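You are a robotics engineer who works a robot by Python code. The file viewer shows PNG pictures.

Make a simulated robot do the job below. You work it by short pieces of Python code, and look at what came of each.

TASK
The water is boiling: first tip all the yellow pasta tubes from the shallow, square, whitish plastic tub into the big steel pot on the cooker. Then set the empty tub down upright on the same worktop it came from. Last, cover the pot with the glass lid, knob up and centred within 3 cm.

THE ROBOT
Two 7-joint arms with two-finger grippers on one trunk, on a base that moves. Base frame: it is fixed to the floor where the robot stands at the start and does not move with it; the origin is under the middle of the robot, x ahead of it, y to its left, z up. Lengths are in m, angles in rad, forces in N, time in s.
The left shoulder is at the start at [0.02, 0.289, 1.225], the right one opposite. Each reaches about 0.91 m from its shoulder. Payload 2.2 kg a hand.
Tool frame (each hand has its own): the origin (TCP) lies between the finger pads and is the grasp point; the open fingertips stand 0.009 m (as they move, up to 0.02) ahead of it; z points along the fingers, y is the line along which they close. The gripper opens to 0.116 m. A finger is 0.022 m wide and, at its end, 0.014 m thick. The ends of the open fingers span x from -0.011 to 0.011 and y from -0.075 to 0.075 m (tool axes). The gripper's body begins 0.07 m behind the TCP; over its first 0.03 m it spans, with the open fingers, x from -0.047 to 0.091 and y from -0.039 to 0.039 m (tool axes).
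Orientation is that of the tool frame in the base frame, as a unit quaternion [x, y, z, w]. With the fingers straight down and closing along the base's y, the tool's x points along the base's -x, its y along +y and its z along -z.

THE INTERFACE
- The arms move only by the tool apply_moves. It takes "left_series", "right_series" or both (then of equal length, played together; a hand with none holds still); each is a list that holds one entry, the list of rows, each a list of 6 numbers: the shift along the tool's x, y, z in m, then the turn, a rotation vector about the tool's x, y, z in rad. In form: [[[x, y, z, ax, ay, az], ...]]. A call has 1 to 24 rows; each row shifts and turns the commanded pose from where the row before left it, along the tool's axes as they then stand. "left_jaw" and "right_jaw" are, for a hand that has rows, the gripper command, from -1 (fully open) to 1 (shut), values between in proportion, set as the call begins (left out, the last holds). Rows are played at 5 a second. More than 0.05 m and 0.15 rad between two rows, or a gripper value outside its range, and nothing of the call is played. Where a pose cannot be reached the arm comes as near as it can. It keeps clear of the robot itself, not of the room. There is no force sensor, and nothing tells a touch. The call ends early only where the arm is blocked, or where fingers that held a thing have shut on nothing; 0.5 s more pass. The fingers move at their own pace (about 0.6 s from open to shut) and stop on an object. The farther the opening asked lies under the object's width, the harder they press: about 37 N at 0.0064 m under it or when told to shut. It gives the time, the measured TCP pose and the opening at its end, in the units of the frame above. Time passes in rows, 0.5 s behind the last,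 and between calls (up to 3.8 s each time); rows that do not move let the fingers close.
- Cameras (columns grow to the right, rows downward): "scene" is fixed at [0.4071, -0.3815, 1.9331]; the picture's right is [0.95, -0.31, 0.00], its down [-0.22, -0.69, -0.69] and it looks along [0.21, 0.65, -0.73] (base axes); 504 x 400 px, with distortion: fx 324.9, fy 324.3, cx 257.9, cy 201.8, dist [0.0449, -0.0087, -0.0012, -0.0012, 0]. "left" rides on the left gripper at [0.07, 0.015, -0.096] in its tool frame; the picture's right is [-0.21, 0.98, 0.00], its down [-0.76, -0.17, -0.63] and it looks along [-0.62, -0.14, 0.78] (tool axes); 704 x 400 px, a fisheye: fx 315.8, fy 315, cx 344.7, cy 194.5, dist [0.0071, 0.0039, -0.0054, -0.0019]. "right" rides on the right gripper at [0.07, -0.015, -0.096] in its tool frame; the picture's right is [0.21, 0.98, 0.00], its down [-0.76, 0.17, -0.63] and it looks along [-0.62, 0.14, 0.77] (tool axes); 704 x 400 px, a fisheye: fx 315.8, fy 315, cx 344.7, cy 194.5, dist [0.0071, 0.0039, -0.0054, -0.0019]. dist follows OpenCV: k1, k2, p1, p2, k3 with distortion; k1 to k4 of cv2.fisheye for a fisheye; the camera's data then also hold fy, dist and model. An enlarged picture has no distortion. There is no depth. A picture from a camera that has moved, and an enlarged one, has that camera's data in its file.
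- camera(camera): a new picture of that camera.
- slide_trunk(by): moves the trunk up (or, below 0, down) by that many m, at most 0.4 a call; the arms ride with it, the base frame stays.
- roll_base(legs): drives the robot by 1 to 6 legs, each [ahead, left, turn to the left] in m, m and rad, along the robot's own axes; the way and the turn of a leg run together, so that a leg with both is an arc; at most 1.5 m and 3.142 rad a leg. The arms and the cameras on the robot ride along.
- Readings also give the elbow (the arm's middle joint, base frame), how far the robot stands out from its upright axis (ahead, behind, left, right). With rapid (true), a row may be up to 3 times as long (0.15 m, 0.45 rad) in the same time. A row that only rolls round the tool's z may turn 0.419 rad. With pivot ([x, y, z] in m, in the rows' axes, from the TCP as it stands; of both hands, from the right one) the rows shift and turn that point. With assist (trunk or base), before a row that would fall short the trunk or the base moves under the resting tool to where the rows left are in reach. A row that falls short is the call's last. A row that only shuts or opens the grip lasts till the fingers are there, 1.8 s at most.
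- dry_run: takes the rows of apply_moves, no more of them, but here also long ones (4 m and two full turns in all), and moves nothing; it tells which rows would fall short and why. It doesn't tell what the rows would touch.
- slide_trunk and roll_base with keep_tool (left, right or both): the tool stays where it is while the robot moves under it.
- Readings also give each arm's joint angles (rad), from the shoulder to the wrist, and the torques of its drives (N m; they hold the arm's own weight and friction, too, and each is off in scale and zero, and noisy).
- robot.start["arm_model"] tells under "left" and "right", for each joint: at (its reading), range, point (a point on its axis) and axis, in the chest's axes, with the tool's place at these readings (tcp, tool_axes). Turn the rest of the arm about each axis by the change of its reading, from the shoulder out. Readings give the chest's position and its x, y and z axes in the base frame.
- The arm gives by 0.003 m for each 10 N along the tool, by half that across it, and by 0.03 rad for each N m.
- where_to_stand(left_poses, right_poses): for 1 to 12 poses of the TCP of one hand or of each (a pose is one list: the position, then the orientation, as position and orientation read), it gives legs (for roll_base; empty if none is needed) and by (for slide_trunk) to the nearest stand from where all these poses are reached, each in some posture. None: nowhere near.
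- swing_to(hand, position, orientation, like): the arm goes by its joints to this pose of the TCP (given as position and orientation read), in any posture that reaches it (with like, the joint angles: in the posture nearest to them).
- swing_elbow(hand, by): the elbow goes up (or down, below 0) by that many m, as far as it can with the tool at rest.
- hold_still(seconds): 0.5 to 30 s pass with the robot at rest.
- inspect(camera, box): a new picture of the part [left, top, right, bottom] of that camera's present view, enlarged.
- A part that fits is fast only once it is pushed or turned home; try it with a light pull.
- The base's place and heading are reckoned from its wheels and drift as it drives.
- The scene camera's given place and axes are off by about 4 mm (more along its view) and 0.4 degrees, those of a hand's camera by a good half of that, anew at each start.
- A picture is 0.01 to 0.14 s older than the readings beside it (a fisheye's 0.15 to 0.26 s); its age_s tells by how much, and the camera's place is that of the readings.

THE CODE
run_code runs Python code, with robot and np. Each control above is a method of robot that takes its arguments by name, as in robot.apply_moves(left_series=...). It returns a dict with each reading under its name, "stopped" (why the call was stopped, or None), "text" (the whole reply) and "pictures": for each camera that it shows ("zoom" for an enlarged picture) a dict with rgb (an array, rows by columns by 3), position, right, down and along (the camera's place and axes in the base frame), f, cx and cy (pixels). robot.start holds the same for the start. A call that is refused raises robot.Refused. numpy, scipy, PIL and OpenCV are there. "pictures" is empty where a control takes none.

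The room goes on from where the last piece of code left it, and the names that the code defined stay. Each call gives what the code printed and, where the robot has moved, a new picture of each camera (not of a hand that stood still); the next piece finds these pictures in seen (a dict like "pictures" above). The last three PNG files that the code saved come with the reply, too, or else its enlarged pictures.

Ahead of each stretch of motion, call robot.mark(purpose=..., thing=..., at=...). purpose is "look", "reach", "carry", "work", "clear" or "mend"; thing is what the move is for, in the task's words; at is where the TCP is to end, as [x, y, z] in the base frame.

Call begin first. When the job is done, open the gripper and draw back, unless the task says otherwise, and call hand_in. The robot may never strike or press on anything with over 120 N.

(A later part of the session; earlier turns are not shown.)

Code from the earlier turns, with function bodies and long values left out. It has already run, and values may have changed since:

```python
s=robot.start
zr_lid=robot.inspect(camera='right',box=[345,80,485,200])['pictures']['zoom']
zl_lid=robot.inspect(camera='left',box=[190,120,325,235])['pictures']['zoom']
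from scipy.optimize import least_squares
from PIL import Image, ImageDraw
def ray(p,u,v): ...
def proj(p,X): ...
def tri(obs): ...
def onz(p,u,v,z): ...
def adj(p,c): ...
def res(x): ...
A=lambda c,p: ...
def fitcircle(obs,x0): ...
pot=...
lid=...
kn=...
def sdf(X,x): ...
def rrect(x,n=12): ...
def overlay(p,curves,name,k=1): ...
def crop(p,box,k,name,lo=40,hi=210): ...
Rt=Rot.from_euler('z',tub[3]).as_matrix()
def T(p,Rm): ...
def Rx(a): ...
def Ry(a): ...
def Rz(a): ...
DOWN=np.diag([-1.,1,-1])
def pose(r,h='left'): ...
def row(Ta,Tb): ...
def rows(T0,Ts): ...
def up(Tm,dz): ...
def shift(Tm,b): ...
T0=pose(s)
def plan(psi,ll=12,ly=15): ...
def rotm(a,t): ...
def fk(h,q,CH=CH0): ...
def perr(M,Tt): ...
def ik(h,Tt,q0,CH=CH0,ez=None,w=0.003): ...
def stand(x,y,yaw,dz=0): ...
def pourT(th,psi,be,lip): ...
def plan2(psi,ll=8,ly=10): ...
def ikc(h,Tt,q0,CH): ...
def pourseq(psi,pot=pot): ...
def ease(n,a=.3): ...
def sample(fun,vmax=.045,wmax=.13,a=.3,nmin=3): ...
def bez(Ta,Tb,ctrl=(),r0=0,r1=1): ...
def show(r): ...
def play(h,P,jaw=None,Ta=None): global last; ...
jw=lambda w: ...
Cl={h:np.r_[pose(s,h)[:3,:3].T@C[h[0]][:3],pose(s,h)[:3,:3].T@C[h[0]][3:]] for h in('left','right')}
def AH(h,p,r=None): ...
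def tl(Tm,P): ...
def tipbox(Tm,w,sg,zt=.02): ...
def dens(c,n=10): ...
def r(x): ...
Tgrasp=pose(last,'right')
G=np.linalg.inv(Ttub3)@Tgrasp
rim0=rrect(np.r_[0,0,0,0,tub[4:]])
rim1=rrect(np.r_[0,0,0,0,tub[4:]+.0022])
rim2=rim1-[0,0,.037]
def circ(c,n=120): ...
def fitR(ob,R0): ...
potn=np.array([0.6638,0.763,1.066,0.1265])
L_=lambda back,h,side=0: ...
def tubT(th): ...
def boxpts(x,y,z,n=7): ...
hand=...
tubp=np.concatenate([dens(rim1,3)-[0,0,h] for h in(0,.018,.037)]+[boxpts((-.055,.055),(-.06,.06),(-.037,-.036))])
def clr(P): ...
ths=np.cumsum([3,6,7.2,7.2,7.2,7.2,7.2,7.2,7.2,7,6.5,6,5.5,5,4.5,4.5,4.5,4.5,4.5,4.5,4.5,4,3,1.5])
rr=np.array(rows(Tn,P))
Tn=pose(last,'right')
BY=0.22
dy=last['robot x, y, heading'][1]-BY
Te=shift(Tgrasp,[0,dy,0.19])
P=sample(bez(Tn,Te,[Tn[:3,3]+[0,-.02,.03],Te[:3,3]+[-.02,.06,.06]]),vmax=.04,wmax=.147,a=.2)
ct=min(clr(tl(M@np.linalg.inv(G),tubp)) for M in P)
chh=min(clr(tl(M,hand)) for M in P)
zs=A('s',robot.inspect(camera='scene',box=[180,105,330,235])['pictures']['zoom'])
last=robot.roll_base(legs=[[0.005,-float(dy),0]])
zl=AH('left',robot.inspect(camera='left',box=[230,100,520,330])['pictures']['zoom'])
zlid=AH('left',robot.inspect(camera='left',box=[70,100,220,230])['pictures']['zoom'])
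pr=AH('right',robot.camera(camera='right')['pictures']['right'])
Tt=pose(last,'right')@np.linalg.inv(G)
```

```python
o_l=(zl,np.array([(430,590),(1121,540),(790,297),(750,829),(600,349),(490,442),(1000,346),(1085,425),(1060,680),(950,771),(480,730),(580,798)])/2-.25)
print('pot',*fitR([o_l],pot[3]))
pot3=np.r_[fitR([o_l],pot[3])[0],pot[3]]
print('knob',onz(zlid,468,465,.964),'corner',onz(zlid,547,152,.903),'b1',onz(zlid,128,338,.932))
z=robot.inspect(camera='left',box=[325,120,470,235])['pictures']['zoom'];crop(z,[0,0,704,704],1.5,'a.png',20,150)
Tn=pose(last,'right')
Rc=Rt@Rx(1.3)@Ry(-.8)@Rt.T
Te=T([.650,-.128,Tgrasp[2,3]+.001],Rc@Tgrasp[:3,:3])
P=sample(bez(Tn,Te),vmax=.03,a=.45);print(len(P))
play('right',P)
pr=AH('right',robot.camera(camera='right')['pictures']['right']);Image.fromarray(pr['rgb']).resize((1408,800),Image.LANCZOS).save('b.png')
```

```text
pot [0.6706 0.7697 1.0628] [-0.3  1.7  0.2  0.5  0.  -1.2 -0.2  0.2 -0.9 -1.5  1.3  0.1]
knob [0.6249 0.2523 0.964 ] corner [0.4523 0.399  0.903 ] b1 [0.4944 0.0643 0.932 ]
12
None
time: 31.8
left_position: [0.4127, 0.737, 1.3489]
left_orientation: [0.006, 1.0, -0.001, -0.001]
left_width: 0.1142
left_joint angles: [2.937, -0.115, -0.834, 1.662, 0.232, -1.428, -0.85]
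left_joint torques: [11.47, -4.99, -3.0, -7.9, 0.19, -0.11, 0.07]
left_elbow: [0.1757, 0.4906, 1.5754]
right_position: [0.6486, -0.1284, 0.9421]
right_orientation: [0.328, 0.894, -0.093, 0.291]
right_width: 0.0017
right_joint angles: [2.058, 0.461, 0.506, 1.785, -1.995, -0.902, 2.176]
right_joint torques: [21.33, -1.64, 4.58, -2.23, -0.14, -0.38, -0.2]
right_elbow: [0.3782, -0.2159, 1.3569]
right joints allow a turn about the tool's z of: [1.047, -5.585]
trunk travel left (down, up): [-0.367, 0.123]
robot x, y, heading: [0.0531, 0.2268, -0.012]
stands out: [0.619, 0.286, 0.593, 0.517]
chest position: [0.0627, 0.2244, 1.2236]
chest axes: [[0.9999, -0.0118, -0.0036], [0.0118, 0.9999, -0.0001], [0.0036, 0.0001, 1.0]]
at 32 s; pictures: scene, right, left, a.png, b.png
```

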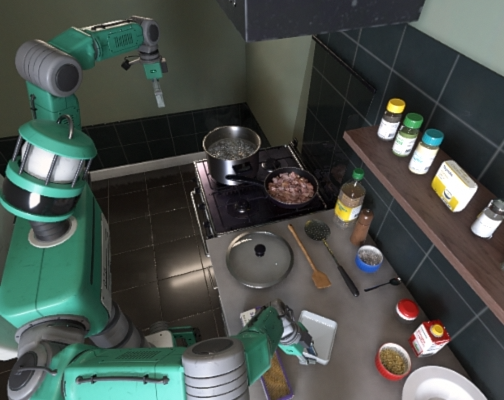

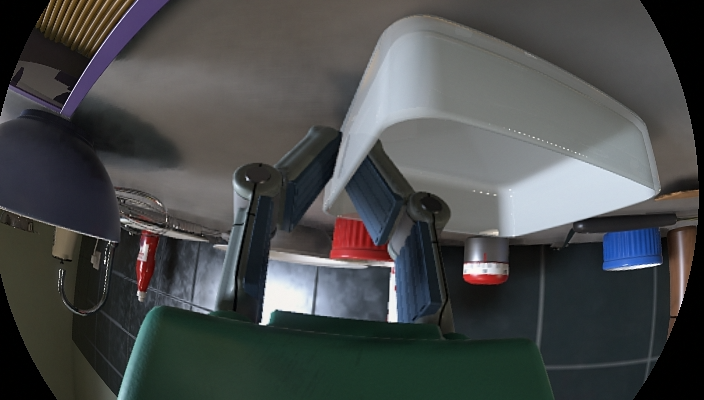

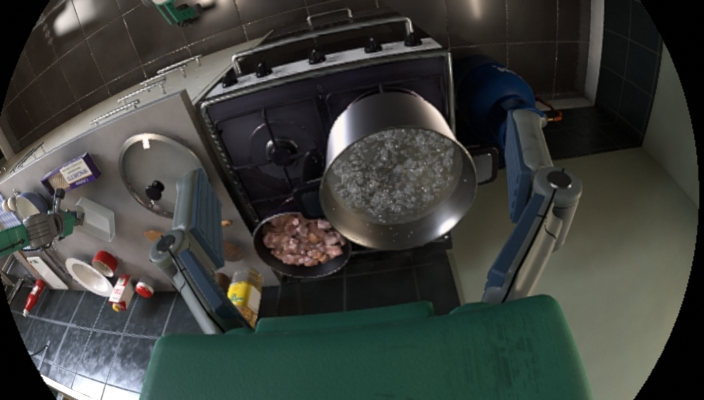

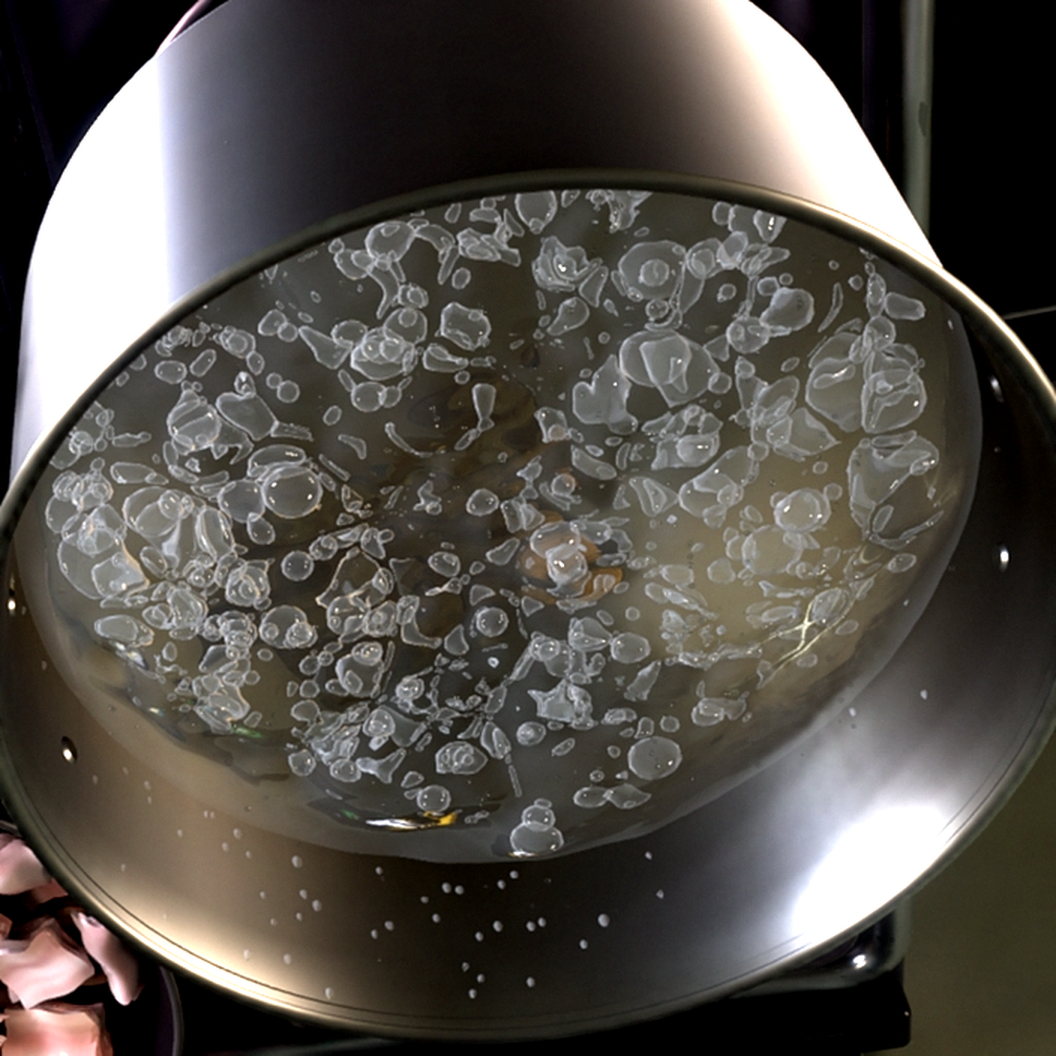

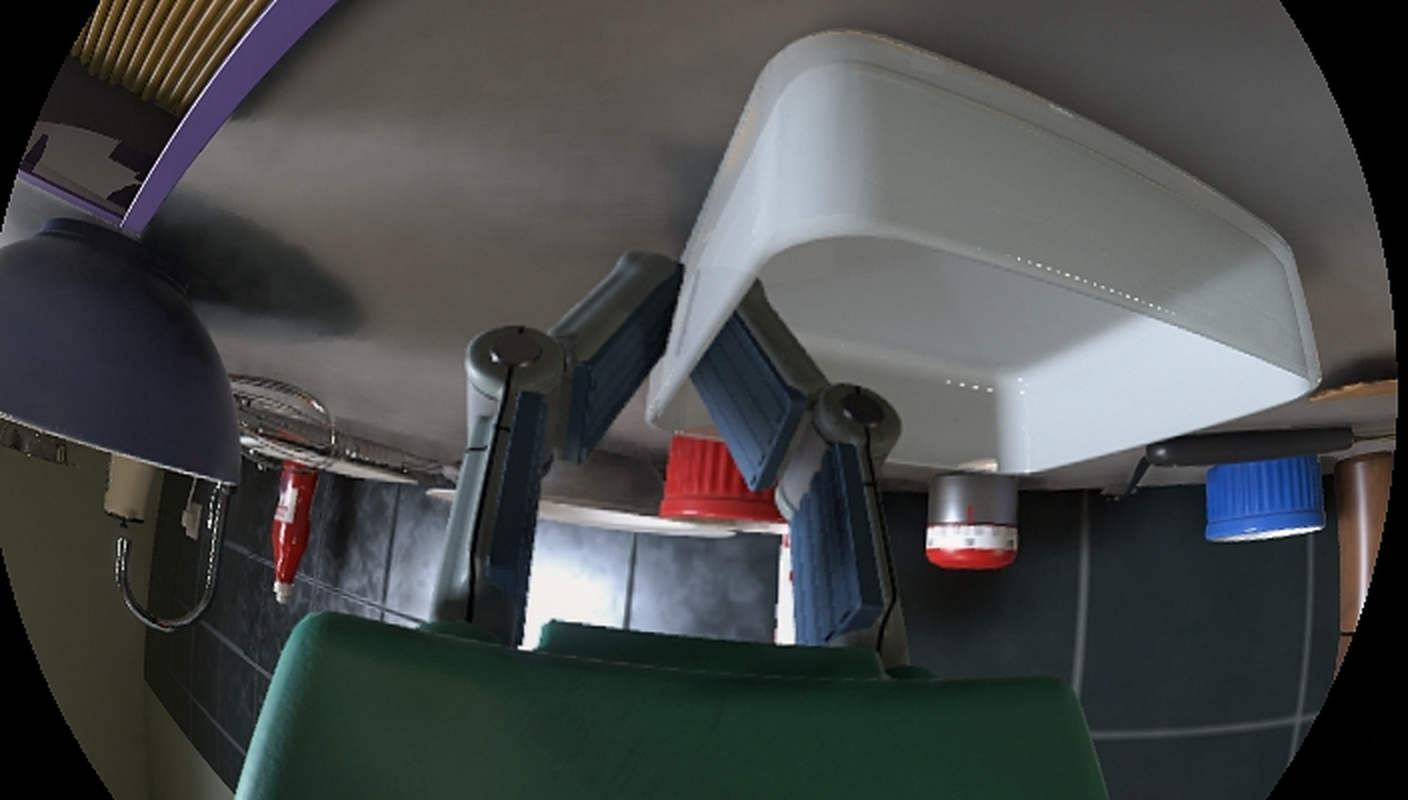

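```python
Tn=pose(last,'right');Te=T([.52,-.19,1.10],Tn[:3,:3])
robot.mark(purpose='clear',thing='empty tub',at=[float(v) for v in Te[:3,3]])
P=[Tn]*3+sample(bez(Tn,Te,[Tn[:3,3]+[0,0,.07],Tn[:3,3]+[0,0,.15]]),vmax=.04);print(len(P))
play('right',P,jaw=jw(.035))
zt=A('s',robot.inspect(camera='scene',box=[265,300,355,380])['pictures']['zoom'])
Image.fromarray(zt['rgb']).save('a.png')
Tl=pose(last,'left');knob=np.array([.625,.252,.964])
pre=T(knob+[0,0,.07],DOWN)
chk=[pre,T(knob,DOWN),T([.63,.33,1.14],DOWN),T([pot3[0],pot3[1],1.17],DOWN),T([pot3[0],pot3[1],1.11],DOWN),T([pot3[0],pot3[1],1.2],DOWN)]
d=robot.dry_run(left_series=[rows(Tl,chk)])['text'];print(d);assert d.startswith('every')
robot.mark(purpose='reach',thing='knob of the glass lid',at=[float(v) for v in knob])
P=sample(bez(Tl,pre,[pre[:3,3]+[0,0,.17]]),vmax=.047);print(len(P))
play('left',P,jaw=jw(.075))
zk=AH('left',robot.inspect(camera='left',box=[240,0,460,200])['pictures']['zoom'])
overlay(zk,[circ(np.r_[knob,.0218])],'b.png',1)
```

```text
12
None
time: 35.9
left_position: [0.4114, 0.7356, 1.3485]
left_orientation: [0.006, 1.0, 0.0, -0.001]
left_width: 0.1142
left_joint angles: [2.934, -0.113, -0.833, 1.658, 0.232, -1.429, -0.848]
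left_joint torques: [12.29, -5.29, -2.71, -8.08, 0.22, -0.09, 0.06]
left_elbow: [0.1768, 0.4941, 1.5753]
right_position: [0.522, -0.1903, 1.0983]
right_orientation: [0.325, 0.895, -0.094, 0.29]
right_width: 0.0336
right_joint angles: [2.674, 0.778, 0.351, 2.262, -1.848, -1.072, 1.958]
right_joint torques: [13.54, -8.03, 5.77, -2.66, -0.28, -0.26, -0.08]
right_elbow: [0.2199, -0.3139, 1.4462]
right joints allow a turn about the tool's z of: [1.047, -6.283]
trunk travel left (down, up): [-0.367, 0.123]
robot x, y, heading: [0.0531, 0.2268, -0.012]
stands out: [0.503, 0.286, 0.593, 0.62]
chest position: [0.0606, 0.2226, 1.2221]
chest axes: [[0.9999, -0.0119, -0.0028], [0.0119, 0.9999, 0.0006], [0.0028, -0.0006, 1.0]]
every row is in reach
20
None
time: 41.0
left_position: [0.6242, 0.253, 1.0356]
left_orientation: [0.001, 1.0, 0.001, 0.0]
left_width: 0.0741
left_joint angles: [2.244, -0.253, 0.387, 1.292, -0.19, -0.942, 0.559]
left_joint torques: [24.13, 3.88, 2.13, -6.42, 0.22, -0.07, -0.01]
left_elbow: [0.3714, 0.4063, 1.4172]
right_position: [0.5221, -0.1908, 1.0981]
right_orientation: [0.325, 0.895, -0.094, 0.29]
right_width: 0.0336
right_joint angles: [2.669, 0.789, 0.367, 2.267, -1.85, -1.089, 1.958]
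right_joint torques: [13.98, -7.46, 5.68, -2.56, -0.34, -0.25, -0.11]
right_elbow: [0.2168, -0.3183, 1.4452]
left joints allow a turn about the tool's z of: [4.014, -0.524]
trunk travel left (down, up): [-0.367, 0.123]
robot x, y, heading: [0.0531, 0.2268, -0.012]
stands out: [0.624, 0.284, 0.355, 0.625]
chest position: [0.0619, 0.22, 1.222]
chest axes: [[0.9999, -0.0118, -0.004], [0.0119, 0.9999, 0.0026], [0.0039, -0.0027, 1.0]]
at 41 s; pictures: scene, right, left, a.png, b.png
```

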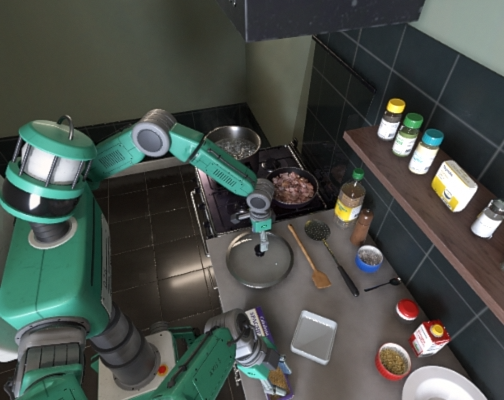

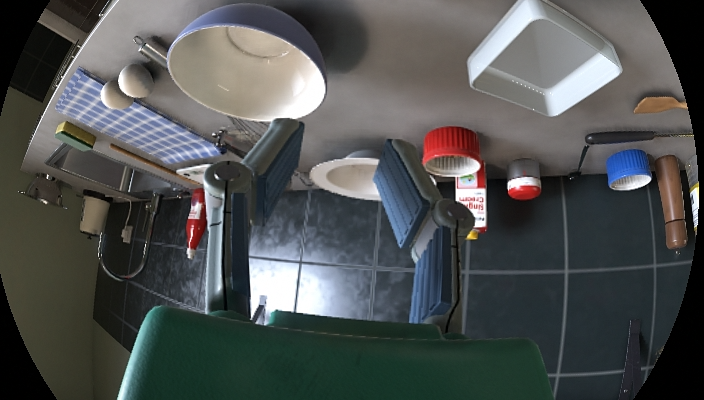

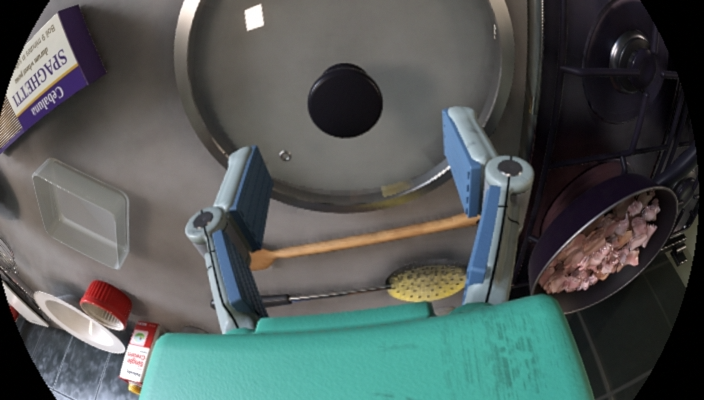

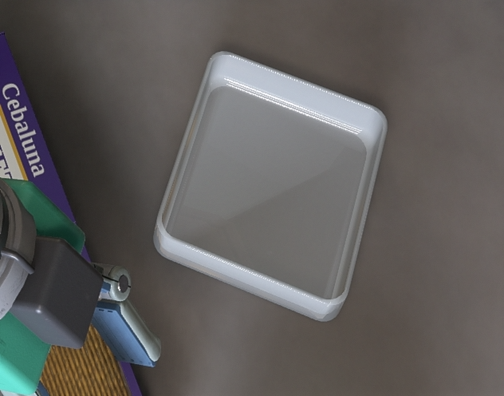

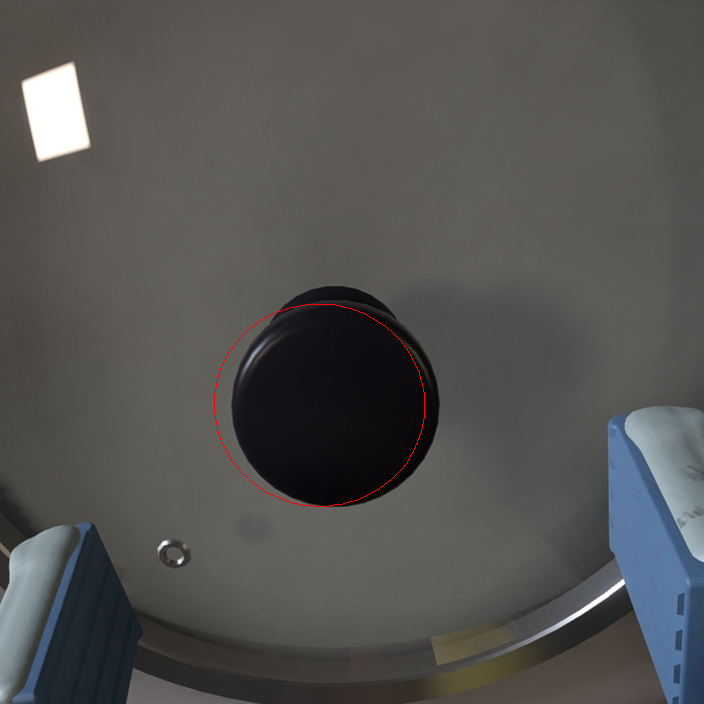

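```python
def fitR(ob,R0,x0):
    def r(x):return np.array([np.hypot(*(onz(p,u,v,x[2])[:2]-x[:2]))-R0 for p,uv in ob for u,v in uv])
    o=least_squares(r,x0);return o.x,np.round(o.fun*1000,1)
ko=[(zk,[(232,402),(439,402),(334,301),(335,507),(262,476),(409,476)])]
print(fitR(ko,.0218,knob),fitR(ko,.0214,knob))
pl=AH('left',robot.camera(camera='left')['pictures']['left'])
lf=fitR([(pl,[(174.5,50),(514.5,50),(340,212),(200,139),(440,182),(183,2),(505,2)])],.1261,[.62,.25,.91]);print(lf)
print('vent',onz(zk,173.5,553,.9298)-[.0452,-.0549,0])
# knob's foot, from the start pictures
for c,p,u,v in(('l',zl_lid,367,419),('r',zr_lid,332,421)):
    o_,d=ray(A(c,p),u,v);t=((kn[:2]-o_[:2])@d[:2])/(d[:2]@d[:2]);print('foot',o_+t*d)
overlay(pl,[circ(np.r_[lf[0],.1261])],'a.png',2)
zz=robot.inspect(camera='scene',box=[225,205,305,285])['pictures']['zoom'];crop(zz,[0,0,504,396],2,'b.png',0,160)
```

```text
(array([0.6256, 0.2553, 0.9639]), array([-0.3, -0.3,  0.4,  0.4, -0.1, -0.1])) (array([0.6243, 0.2556, 0.967 ]), array([-0.3, -0.3,  0.4,  0.4, -0.1, -0.1]))
(array([0.6224, 0.2551, 0.9183]), array([-0.6,  0.7,  0.9,  0.6, -1.5, -0.2,  0.1]))
vent [0.625  0.254  0.9298]
foot [0.633  0.2615 0.9339]
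foot [0.6333 0.2623 0.9367]
at 41 s; pictures: a.png, b.png
```

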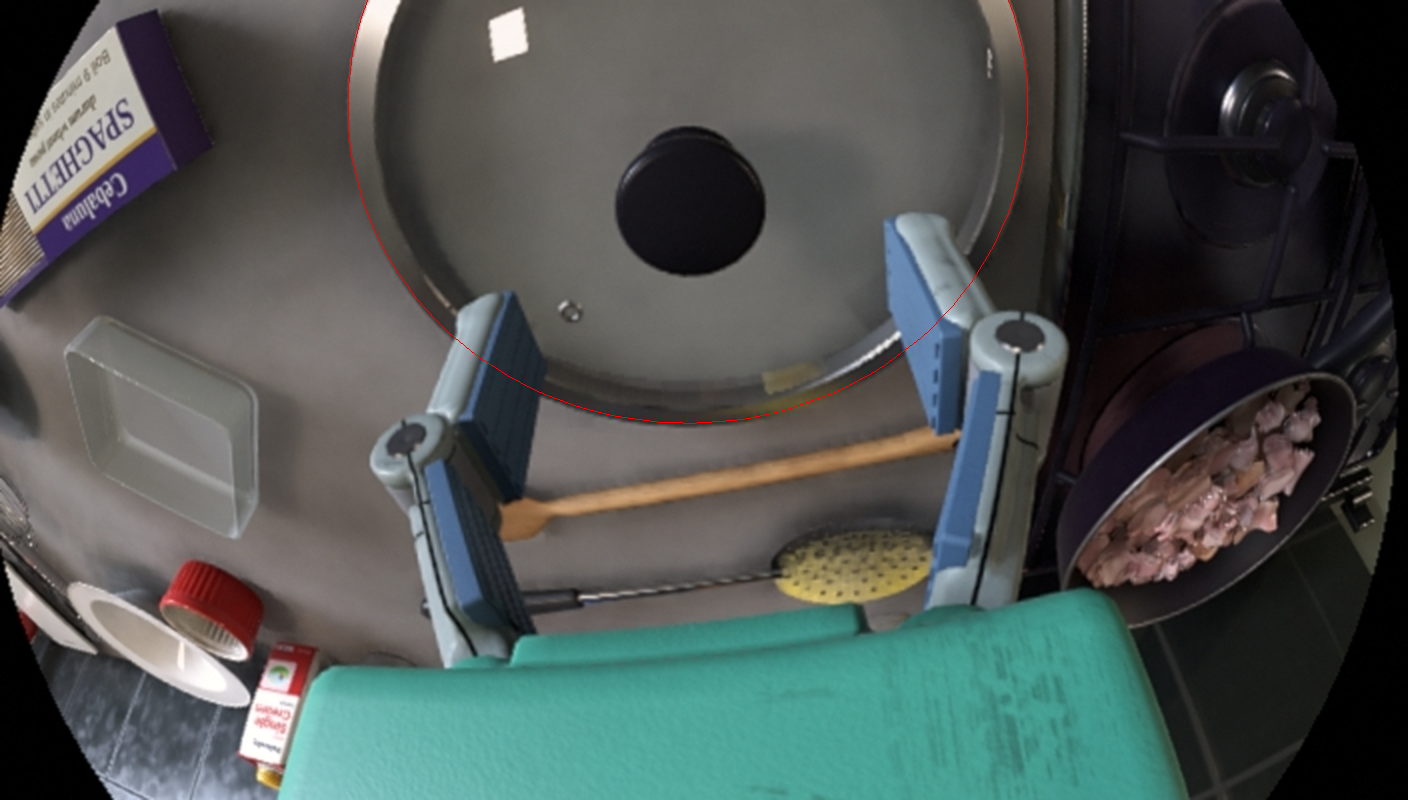

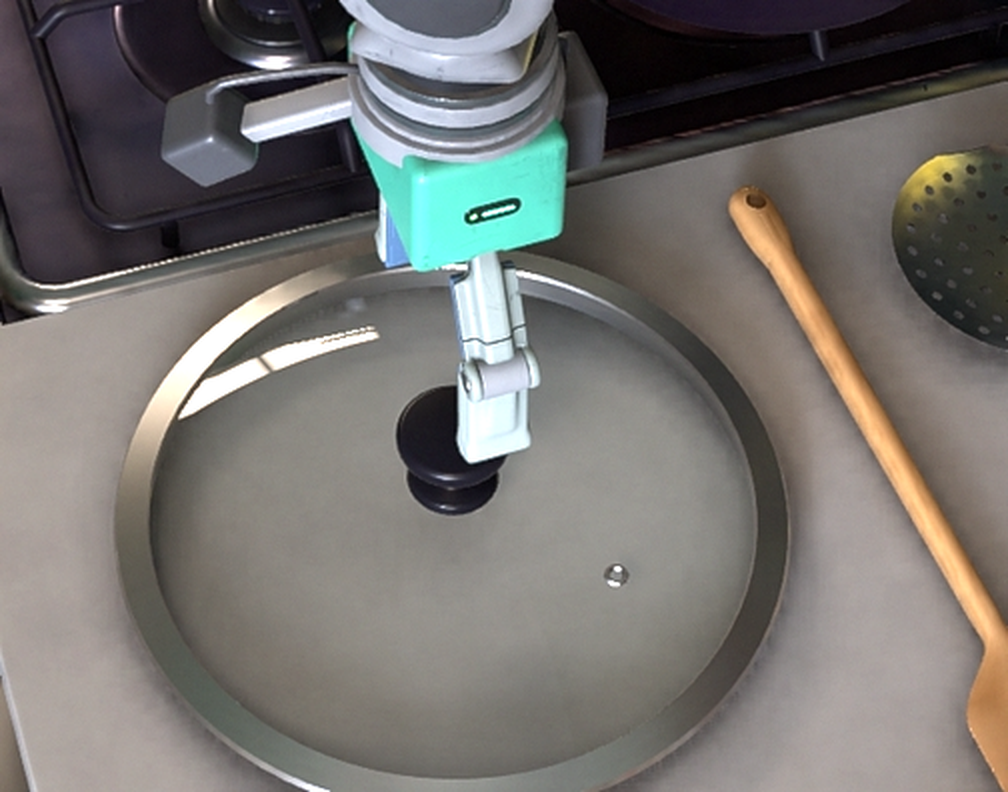

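```python
Tl=pose(last,'left');Ti=np.linalg.inv(Tl);cs=[]
for (u,v),y in(((93,523),-.037),((143,633),-.037),((609,420),.037),((610,547),.037)):
    o_,d=ray(zk,u,v);o_=tl(Ti,[o_])[0];d=Ti[:3,:3]@d;cs.append(o_+d*(.0155-o_[2])/d[2])
print(np.array(cs),np.mean(cs,0))
off=Tl[:3,:3]@np.r_[np.mean(cs,0)[:2],0]
assert np.abs(off).max()<.004
Tk=T(np.array([.6243,.2555,.964])-off,DOWN)
play('left',sample(bez(Tl,Tk,[Tk[:3,3]+[0,0,.03]]),vmax=.022))
last=robot.apply_moves(left_series=[[[0]*6]],left_jaw=1);show(last)
Tkg=pose(last,'left')
pl0=AH('left',robot.camera(camera='left')['pictures']['left']);Image.fromarray(pl0['rgb']).resize((1408,800),Image.LANCZOS).save('a.png')
```

```text
[[ 0.0127 -0.0326  0.0155]
 [-0.0088 -0.0326  0.0155]
 [ 0.0128  0.0439  0.0155]
 [-0.0083  0.0438  0.0155]] [0.0021 0.0056 0.0155]
Traceback (most recent call last):
  File "code36", line 7, in <module>
    assert np.abs(off).max()<.004
           ^^^^^^^^^^^^^^^^^^^^^^
AssertionError
at 41 s; pictures: none, as the robot has not moved
```

```python
raw=robot.camera(camera='left')
p=raw['pictures']['left']
print([k for k in raw],raw.get('left_position'))
print(tl(Ti,[p['position']]),[Ti[:3,:3]@p[k] for k in('right','down','along')])
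p=s['pictures']['left'];Ti0=np.linalg.inv(T0)
print(tl(Ti0,[p['position']]),[Ti0[:3,:3]@p[k] for k in('right','down','along')])
print(Cl['left'])
zz=A('s',robot.inspect(camera='scene',box=[225,205,305,285])['pictures']['zoom'])
print('finger tip in scene',onz(zz,498/2,456/2,Tl[2,3]-.0155-.002),'knob in scene frame',kn[:3])
```

```text
['stopped', 'text', 'taken', 'pictures'] None
[[ 0.0685  0.0169 -0.0945]] [array([-0.2138,  0.9768, -0.0018]), array([-0.7568, -0.1669, -0.6319]), array([-0.6177, -0.1336,  0.775 ])]
[[ 0.0699  0.0142 -0.0934]] [array([-0.2129,  0.977 , -0.0016]), array([-0.7559, -0.1658, -0.6334]), array([-0.6191, -0.1337,  0.7738])]
[-0.0003 -0.0004 -0.0013  0.0001 -0.0017 -0.0013]
finger tip in scene [0.6326 0.2121 1.0181] knob in scene frame [0.6334 0.2621 0.9633]
at 41 s; pictures: 120_zoom.png
```

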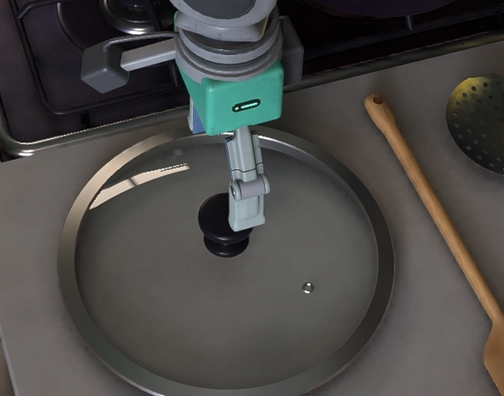

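```python
Tk=T([.626,.2508,.964],DOWN)
play('left',sample(bez(Tl,Tk,[Tk[:3,3]+[0,0,.03]]),vmax=.022))
last=robot.apply_moves(left_series=[[[0]*6]],left_jaw=1);show(last)
Tkg=pose(last,'left')
pl0=AH('left',robot.camera(camera='left')['pictures']['left']);Image.fromarray(pl0['rgb']).resize((1408,800),Image.LANCZOS).save('a.png')
zz=robot.inspect(camera='scene',box=[220,210,305,295])['pictures']['zoom'];crop(zz,[0,0,504,396],2,'b.png',0,200)
```

```text
None
time: 42.4
left_position: [0.6272, 0.2532, 0.9648]
left_orientation: [0.0, 1.0, -0.004, 0.0]
left_width: 0.0741
left_joint angles: [2.105, -0.251, 0.389, 1.276, -0.278, -0.836, 0.609]
left_joint torques: [25.15, 2.74, 2.46, -6.4, 0.21, -0.02, 0.04]
left_elbow: [0.3947, 0.4046, 1.3761]
right_position: [0.5222, -0.1908, 1.0982]
right_orientation: [0.325, 0.895, -0.094, 0.29]
right_width: 0.0336
right_joint angles: [2.67, 0.789, 0.367, 2.267, -1.85, -1.089, 1.958]
right_joint torques: [14.02, -7.75, 5.74, -2.48, -0.34, -0.21, -0.07]
right_elbow: [0.2168, -0.3183, 1.4452]
left joints allow a turn about the tool's z of: [4.014, -0.698]
trunk travel left (down, up): [-0.367, 0.123]
robot x, y, heading: [0.0531, 0.2268, -0.012]
stands out: [0.627, 0.284, 0.355, 0.625]
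chest position: [0.0621, 0.22, 1.2217]
chest axes: [[0.9999, -0.0118, -0.0041], [0.0118, 0.9999, 0.0026], [0.0041, -0.0027, 1.0]]
None
time: 43.6
left_position: [0.6276, 0.252, 0.9658]
left_orientation: [0.001, 1.0, -0.001, 0.0]
left_width: 0.0337
left_joint angles: [2.105, -0.253, 0.389, 1.274, -0.278, -0.84, 0.609]
left_joint torques: [24.3, 2.28, 1.84, -5.76, 0.23, -0.48, 0.13]
left_elbow: [0.3947, 0.4046, 1.3761]
right_position: [0.5226, -0.1912, 1.0979]
right_orientation: [0.325, 0.895, -0.094, 0.29]
right_width: 0.0336
right_joint angles: [2.67, 0.789, 0.367, 2.267, -1.85, -1.089, 1.958]
right_joint torques: [14.0, -7.9, 5.68, -2.33, -0.3, -0.28, -0.1]
right_elbow: [0.2168, -0.3183, 1.4452]
left joints allow a turn about the tool's z of: [4.014, -0.698]
trunk travel left (down, up): [-0.367, 0.123]
robot x, y, heading: [0.0531, 0.2268, -0.012]
stands out: [0.628, 0.284, 0.355, 0.626]
chest position: [0.0621, 0.2198, 1.2218]
chest axes: [[0.9999, -0.0119, -0.0041], [0.0119, 0.9999, 0.0028], [0.0041, -0.0029, 1.0]]
at 44 s; pictures: scene, left, a.png, b.png
```

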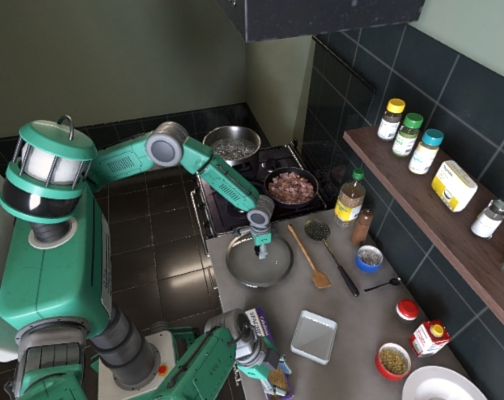

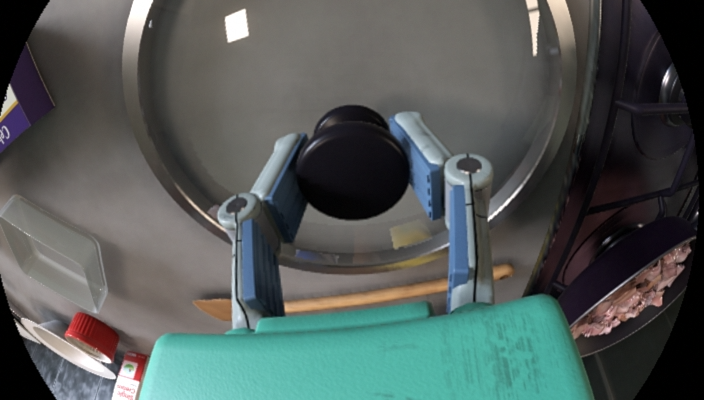

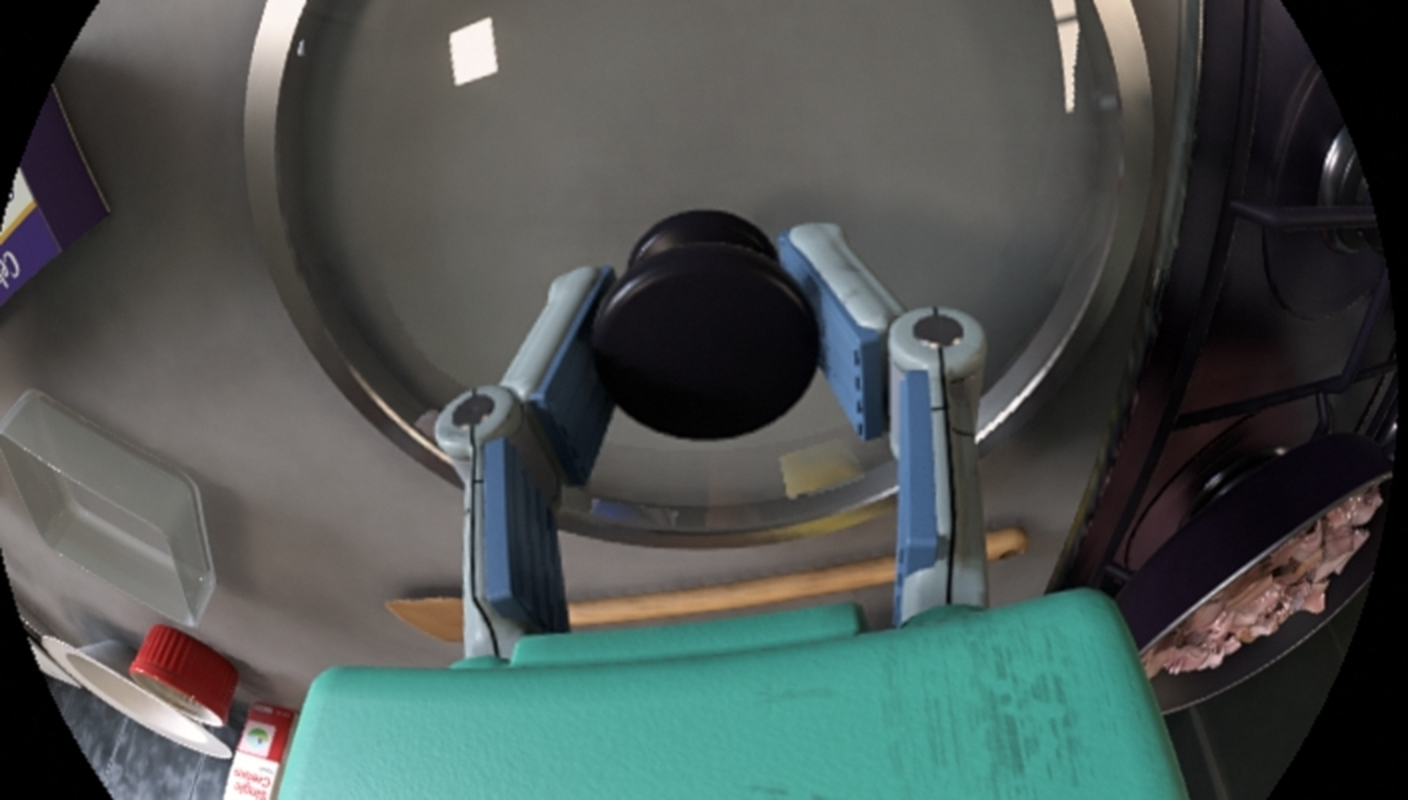

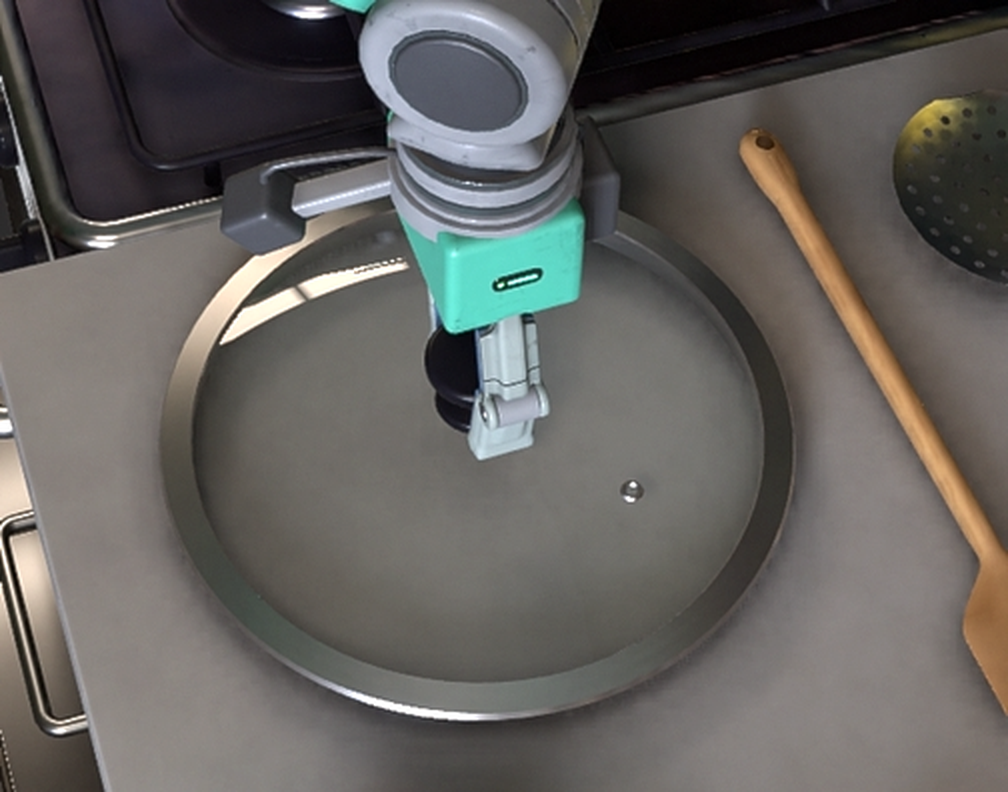

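```python
robot.mark(purpose='carry',thing='glass lid onto the steel pot',at=[float(pot3[0]),float(pot3[1]),1.12])
play('left',sample(bez(Tkg,up(Tkg,.05)),vmax=.018))
pl1=AH('left',robot.camera(camera='left')['pictures']['left']);Image.fromarray(pl1['rgb']).resize((1408,800),Image.LANCZOS).save('a.png')
zz=robot.inspect(camera='scene',box=[220,200,305,285])['pictures']['zoom'];crop(zz,[0,0,504,396],2,'b.png',0,200)
```

```text
None
time: 45.0
left_position: [0.6265, 0.2519, 1.015]
left_orientation: [0.001, 1.0, -0.002, 0.0]
left_width: 0.0334
left_joint angles: [2.197, -0.234, 0.417, 1.29, -0.253, -0.913, 0.597]
left_joint torques: [26.68, 3.28, 2.56, -8.71, 0.26, -0.11, 0.1]
left_elbow: [0.3834, 0.4096, 1.4085]
right_position: [0.5229, -0.191, 1.0979]
right_orientation: [0.325, 0.895, -0.094, 0.29]
right_width: 0.0336
right_joint angles: [2.67, 0.789, 0.365, 2.267, -1.85, -1.089, 1.958]
right_joint torques: [13.84, -7.43, 5.73, -2.21, -0.33, -0.24, -0.09]
right_elbow: [0.2168, -0.3183, 1.4452]
left joints allow a turn about the tool's z of: [4.014, -0.698]
trunk travel left (down, up): [-0.367, 0.123]
robot x, y, heading: [0.0531, 0.2268, -0.012]
stands out: [0.627, 0.284, 0.355, 0.625]
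chest position: [0.0635, 0.2207, 1.2233]
chest axes: [[0.9999, -0.0118, -0.0046], [0.0119, 0.9999, 0.0026], [0.0046, -0.0026, 1.0]]
at 45 s; pictures: scene, left, a.png, b.png
```

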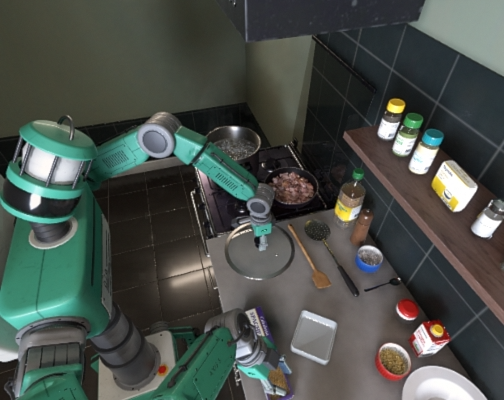

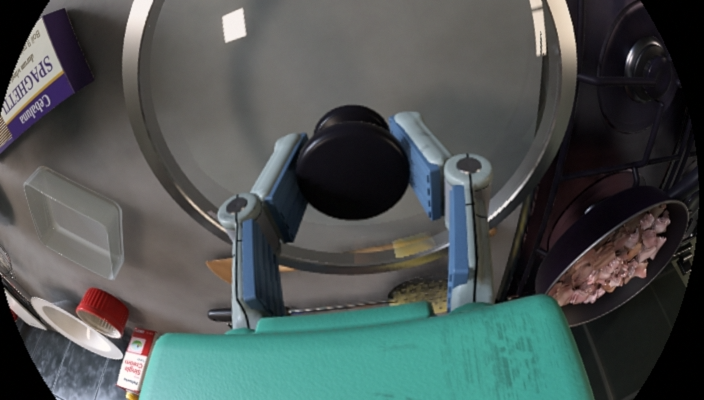

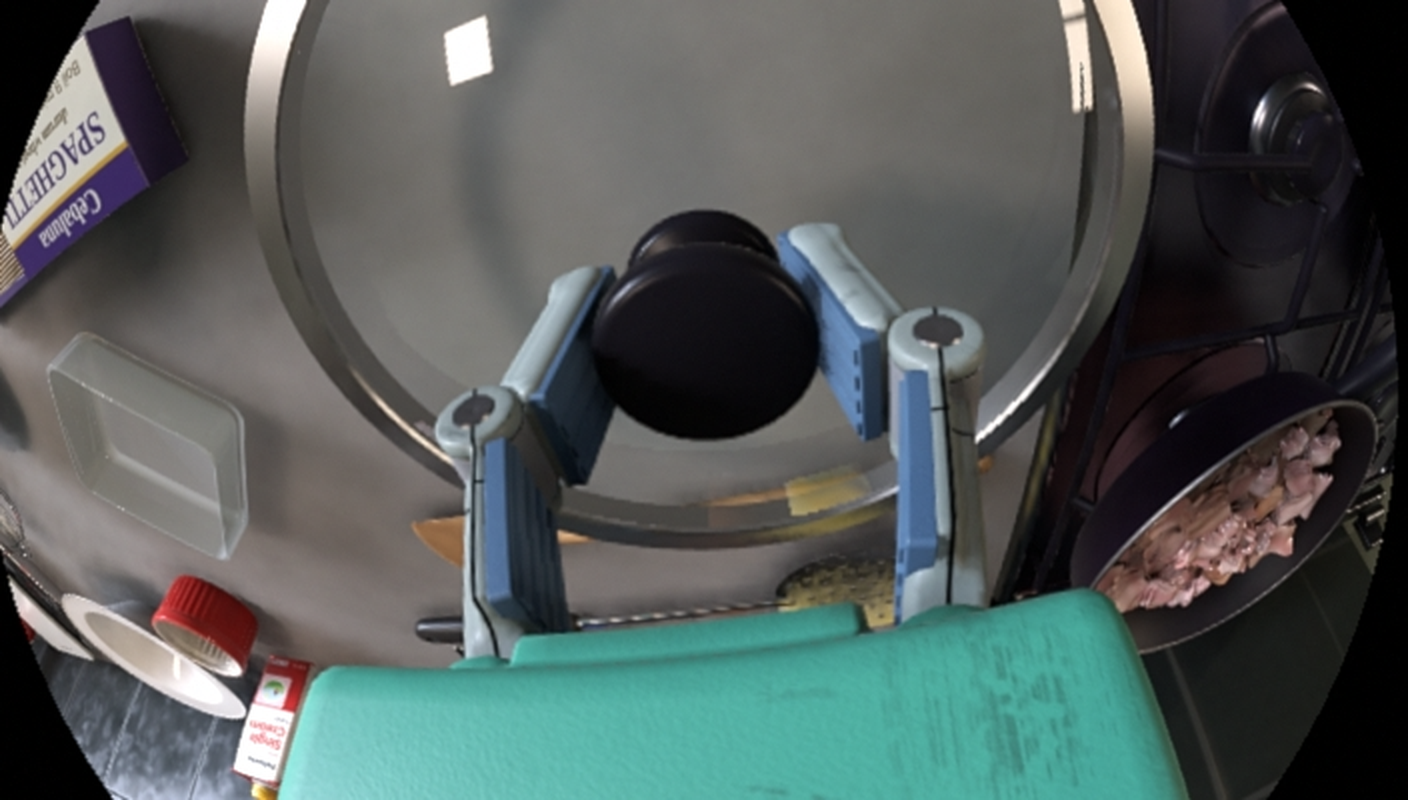

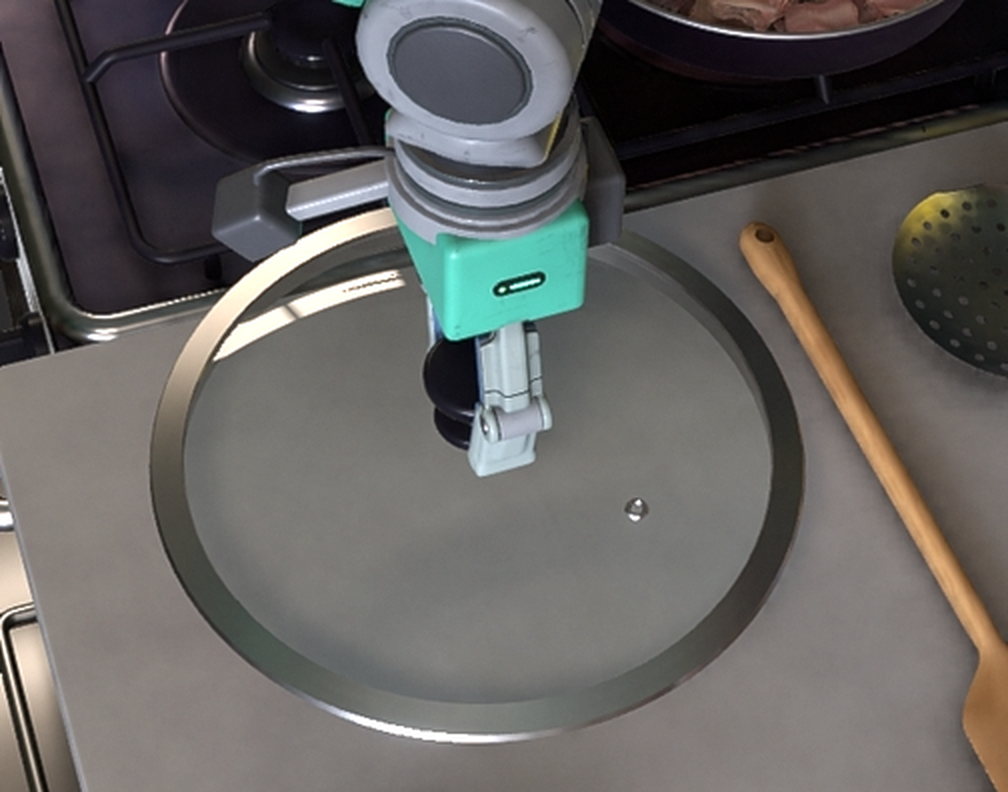

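```python
Tl=pose(last,'left');Th=T([.672,.768,1.158],DOWN)
P=sample(bez(Tl,Th,[Tl[:3,3]+[0,.03,.19],Th[:3,3]+[-.01,-.12,.05]]),vmax=.04,a=.28);print(len(P))
for M in P:
    c=M[:3,3]
    if c[1]>.44:assert c[2]>1.148,c
play('left',P)
pl2=AH('left',robot.camera(camera='left')['pictures']['left']);Image.fromarray(pl2['rgb']).resize((1408,800),Image.LANCZOS).save('a.png')
zs=A('s',robot.inspect(camera='scene',box=[185,95,285,180])['pictures']['zoom']);crop(zs,[0,0,504,396],2,'b.png',0,200)
```

```text
21
None
time: 50.2
left_position: [0.6688, 0.767, 1.1585]
left_orientation: [-0.004, 1.0, 0.0, 0.0]
left_width: 0.0334
left_joint angles: [2.309, 0.539, 0.164, 0.944, -0.49, -1.36, -0.176]
left_joint torques: [26.86, -8.87, 5.16, -8.91, 0.13, -0.08, 0.07]
left_elbow: [0.3368, 0.6931, 1.4128]
right_position: [0.5228, -0.1895, 1.0992]
right_orientation: [0.325, 0.895, -0.095, 0.29]
right_width: 0.0336
right_joint angles: [2.672, 0.794, 0.361, 2.267, -1.854, -1.087, 1.957]
right_joint torques: [13.95, -7.83, 5.7, -2.68, -0.3, -0.25, -0.1]
right_elbow: [0.2178, -0.3216, 1.444]
left joints allow a turn about the tool's z of: [2.967, -3.665]
trunk travel left (down, up): [-0.367, 0.123]
robot x, y, heading: [0.0531, 0.2268, -0.012]
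stands out: [0.652, 0.286, 0.597, 0.622]
chest position: [0.0628, 0.2257, 1.2227]
chest axes: [[0.9999, -0.0118, -0.0046], [0.0118, 0.9999, -0.0011], [0.0046, 0.001, 1.0]]
at 50 s; pictures: scene, left, a.png, b.png
```

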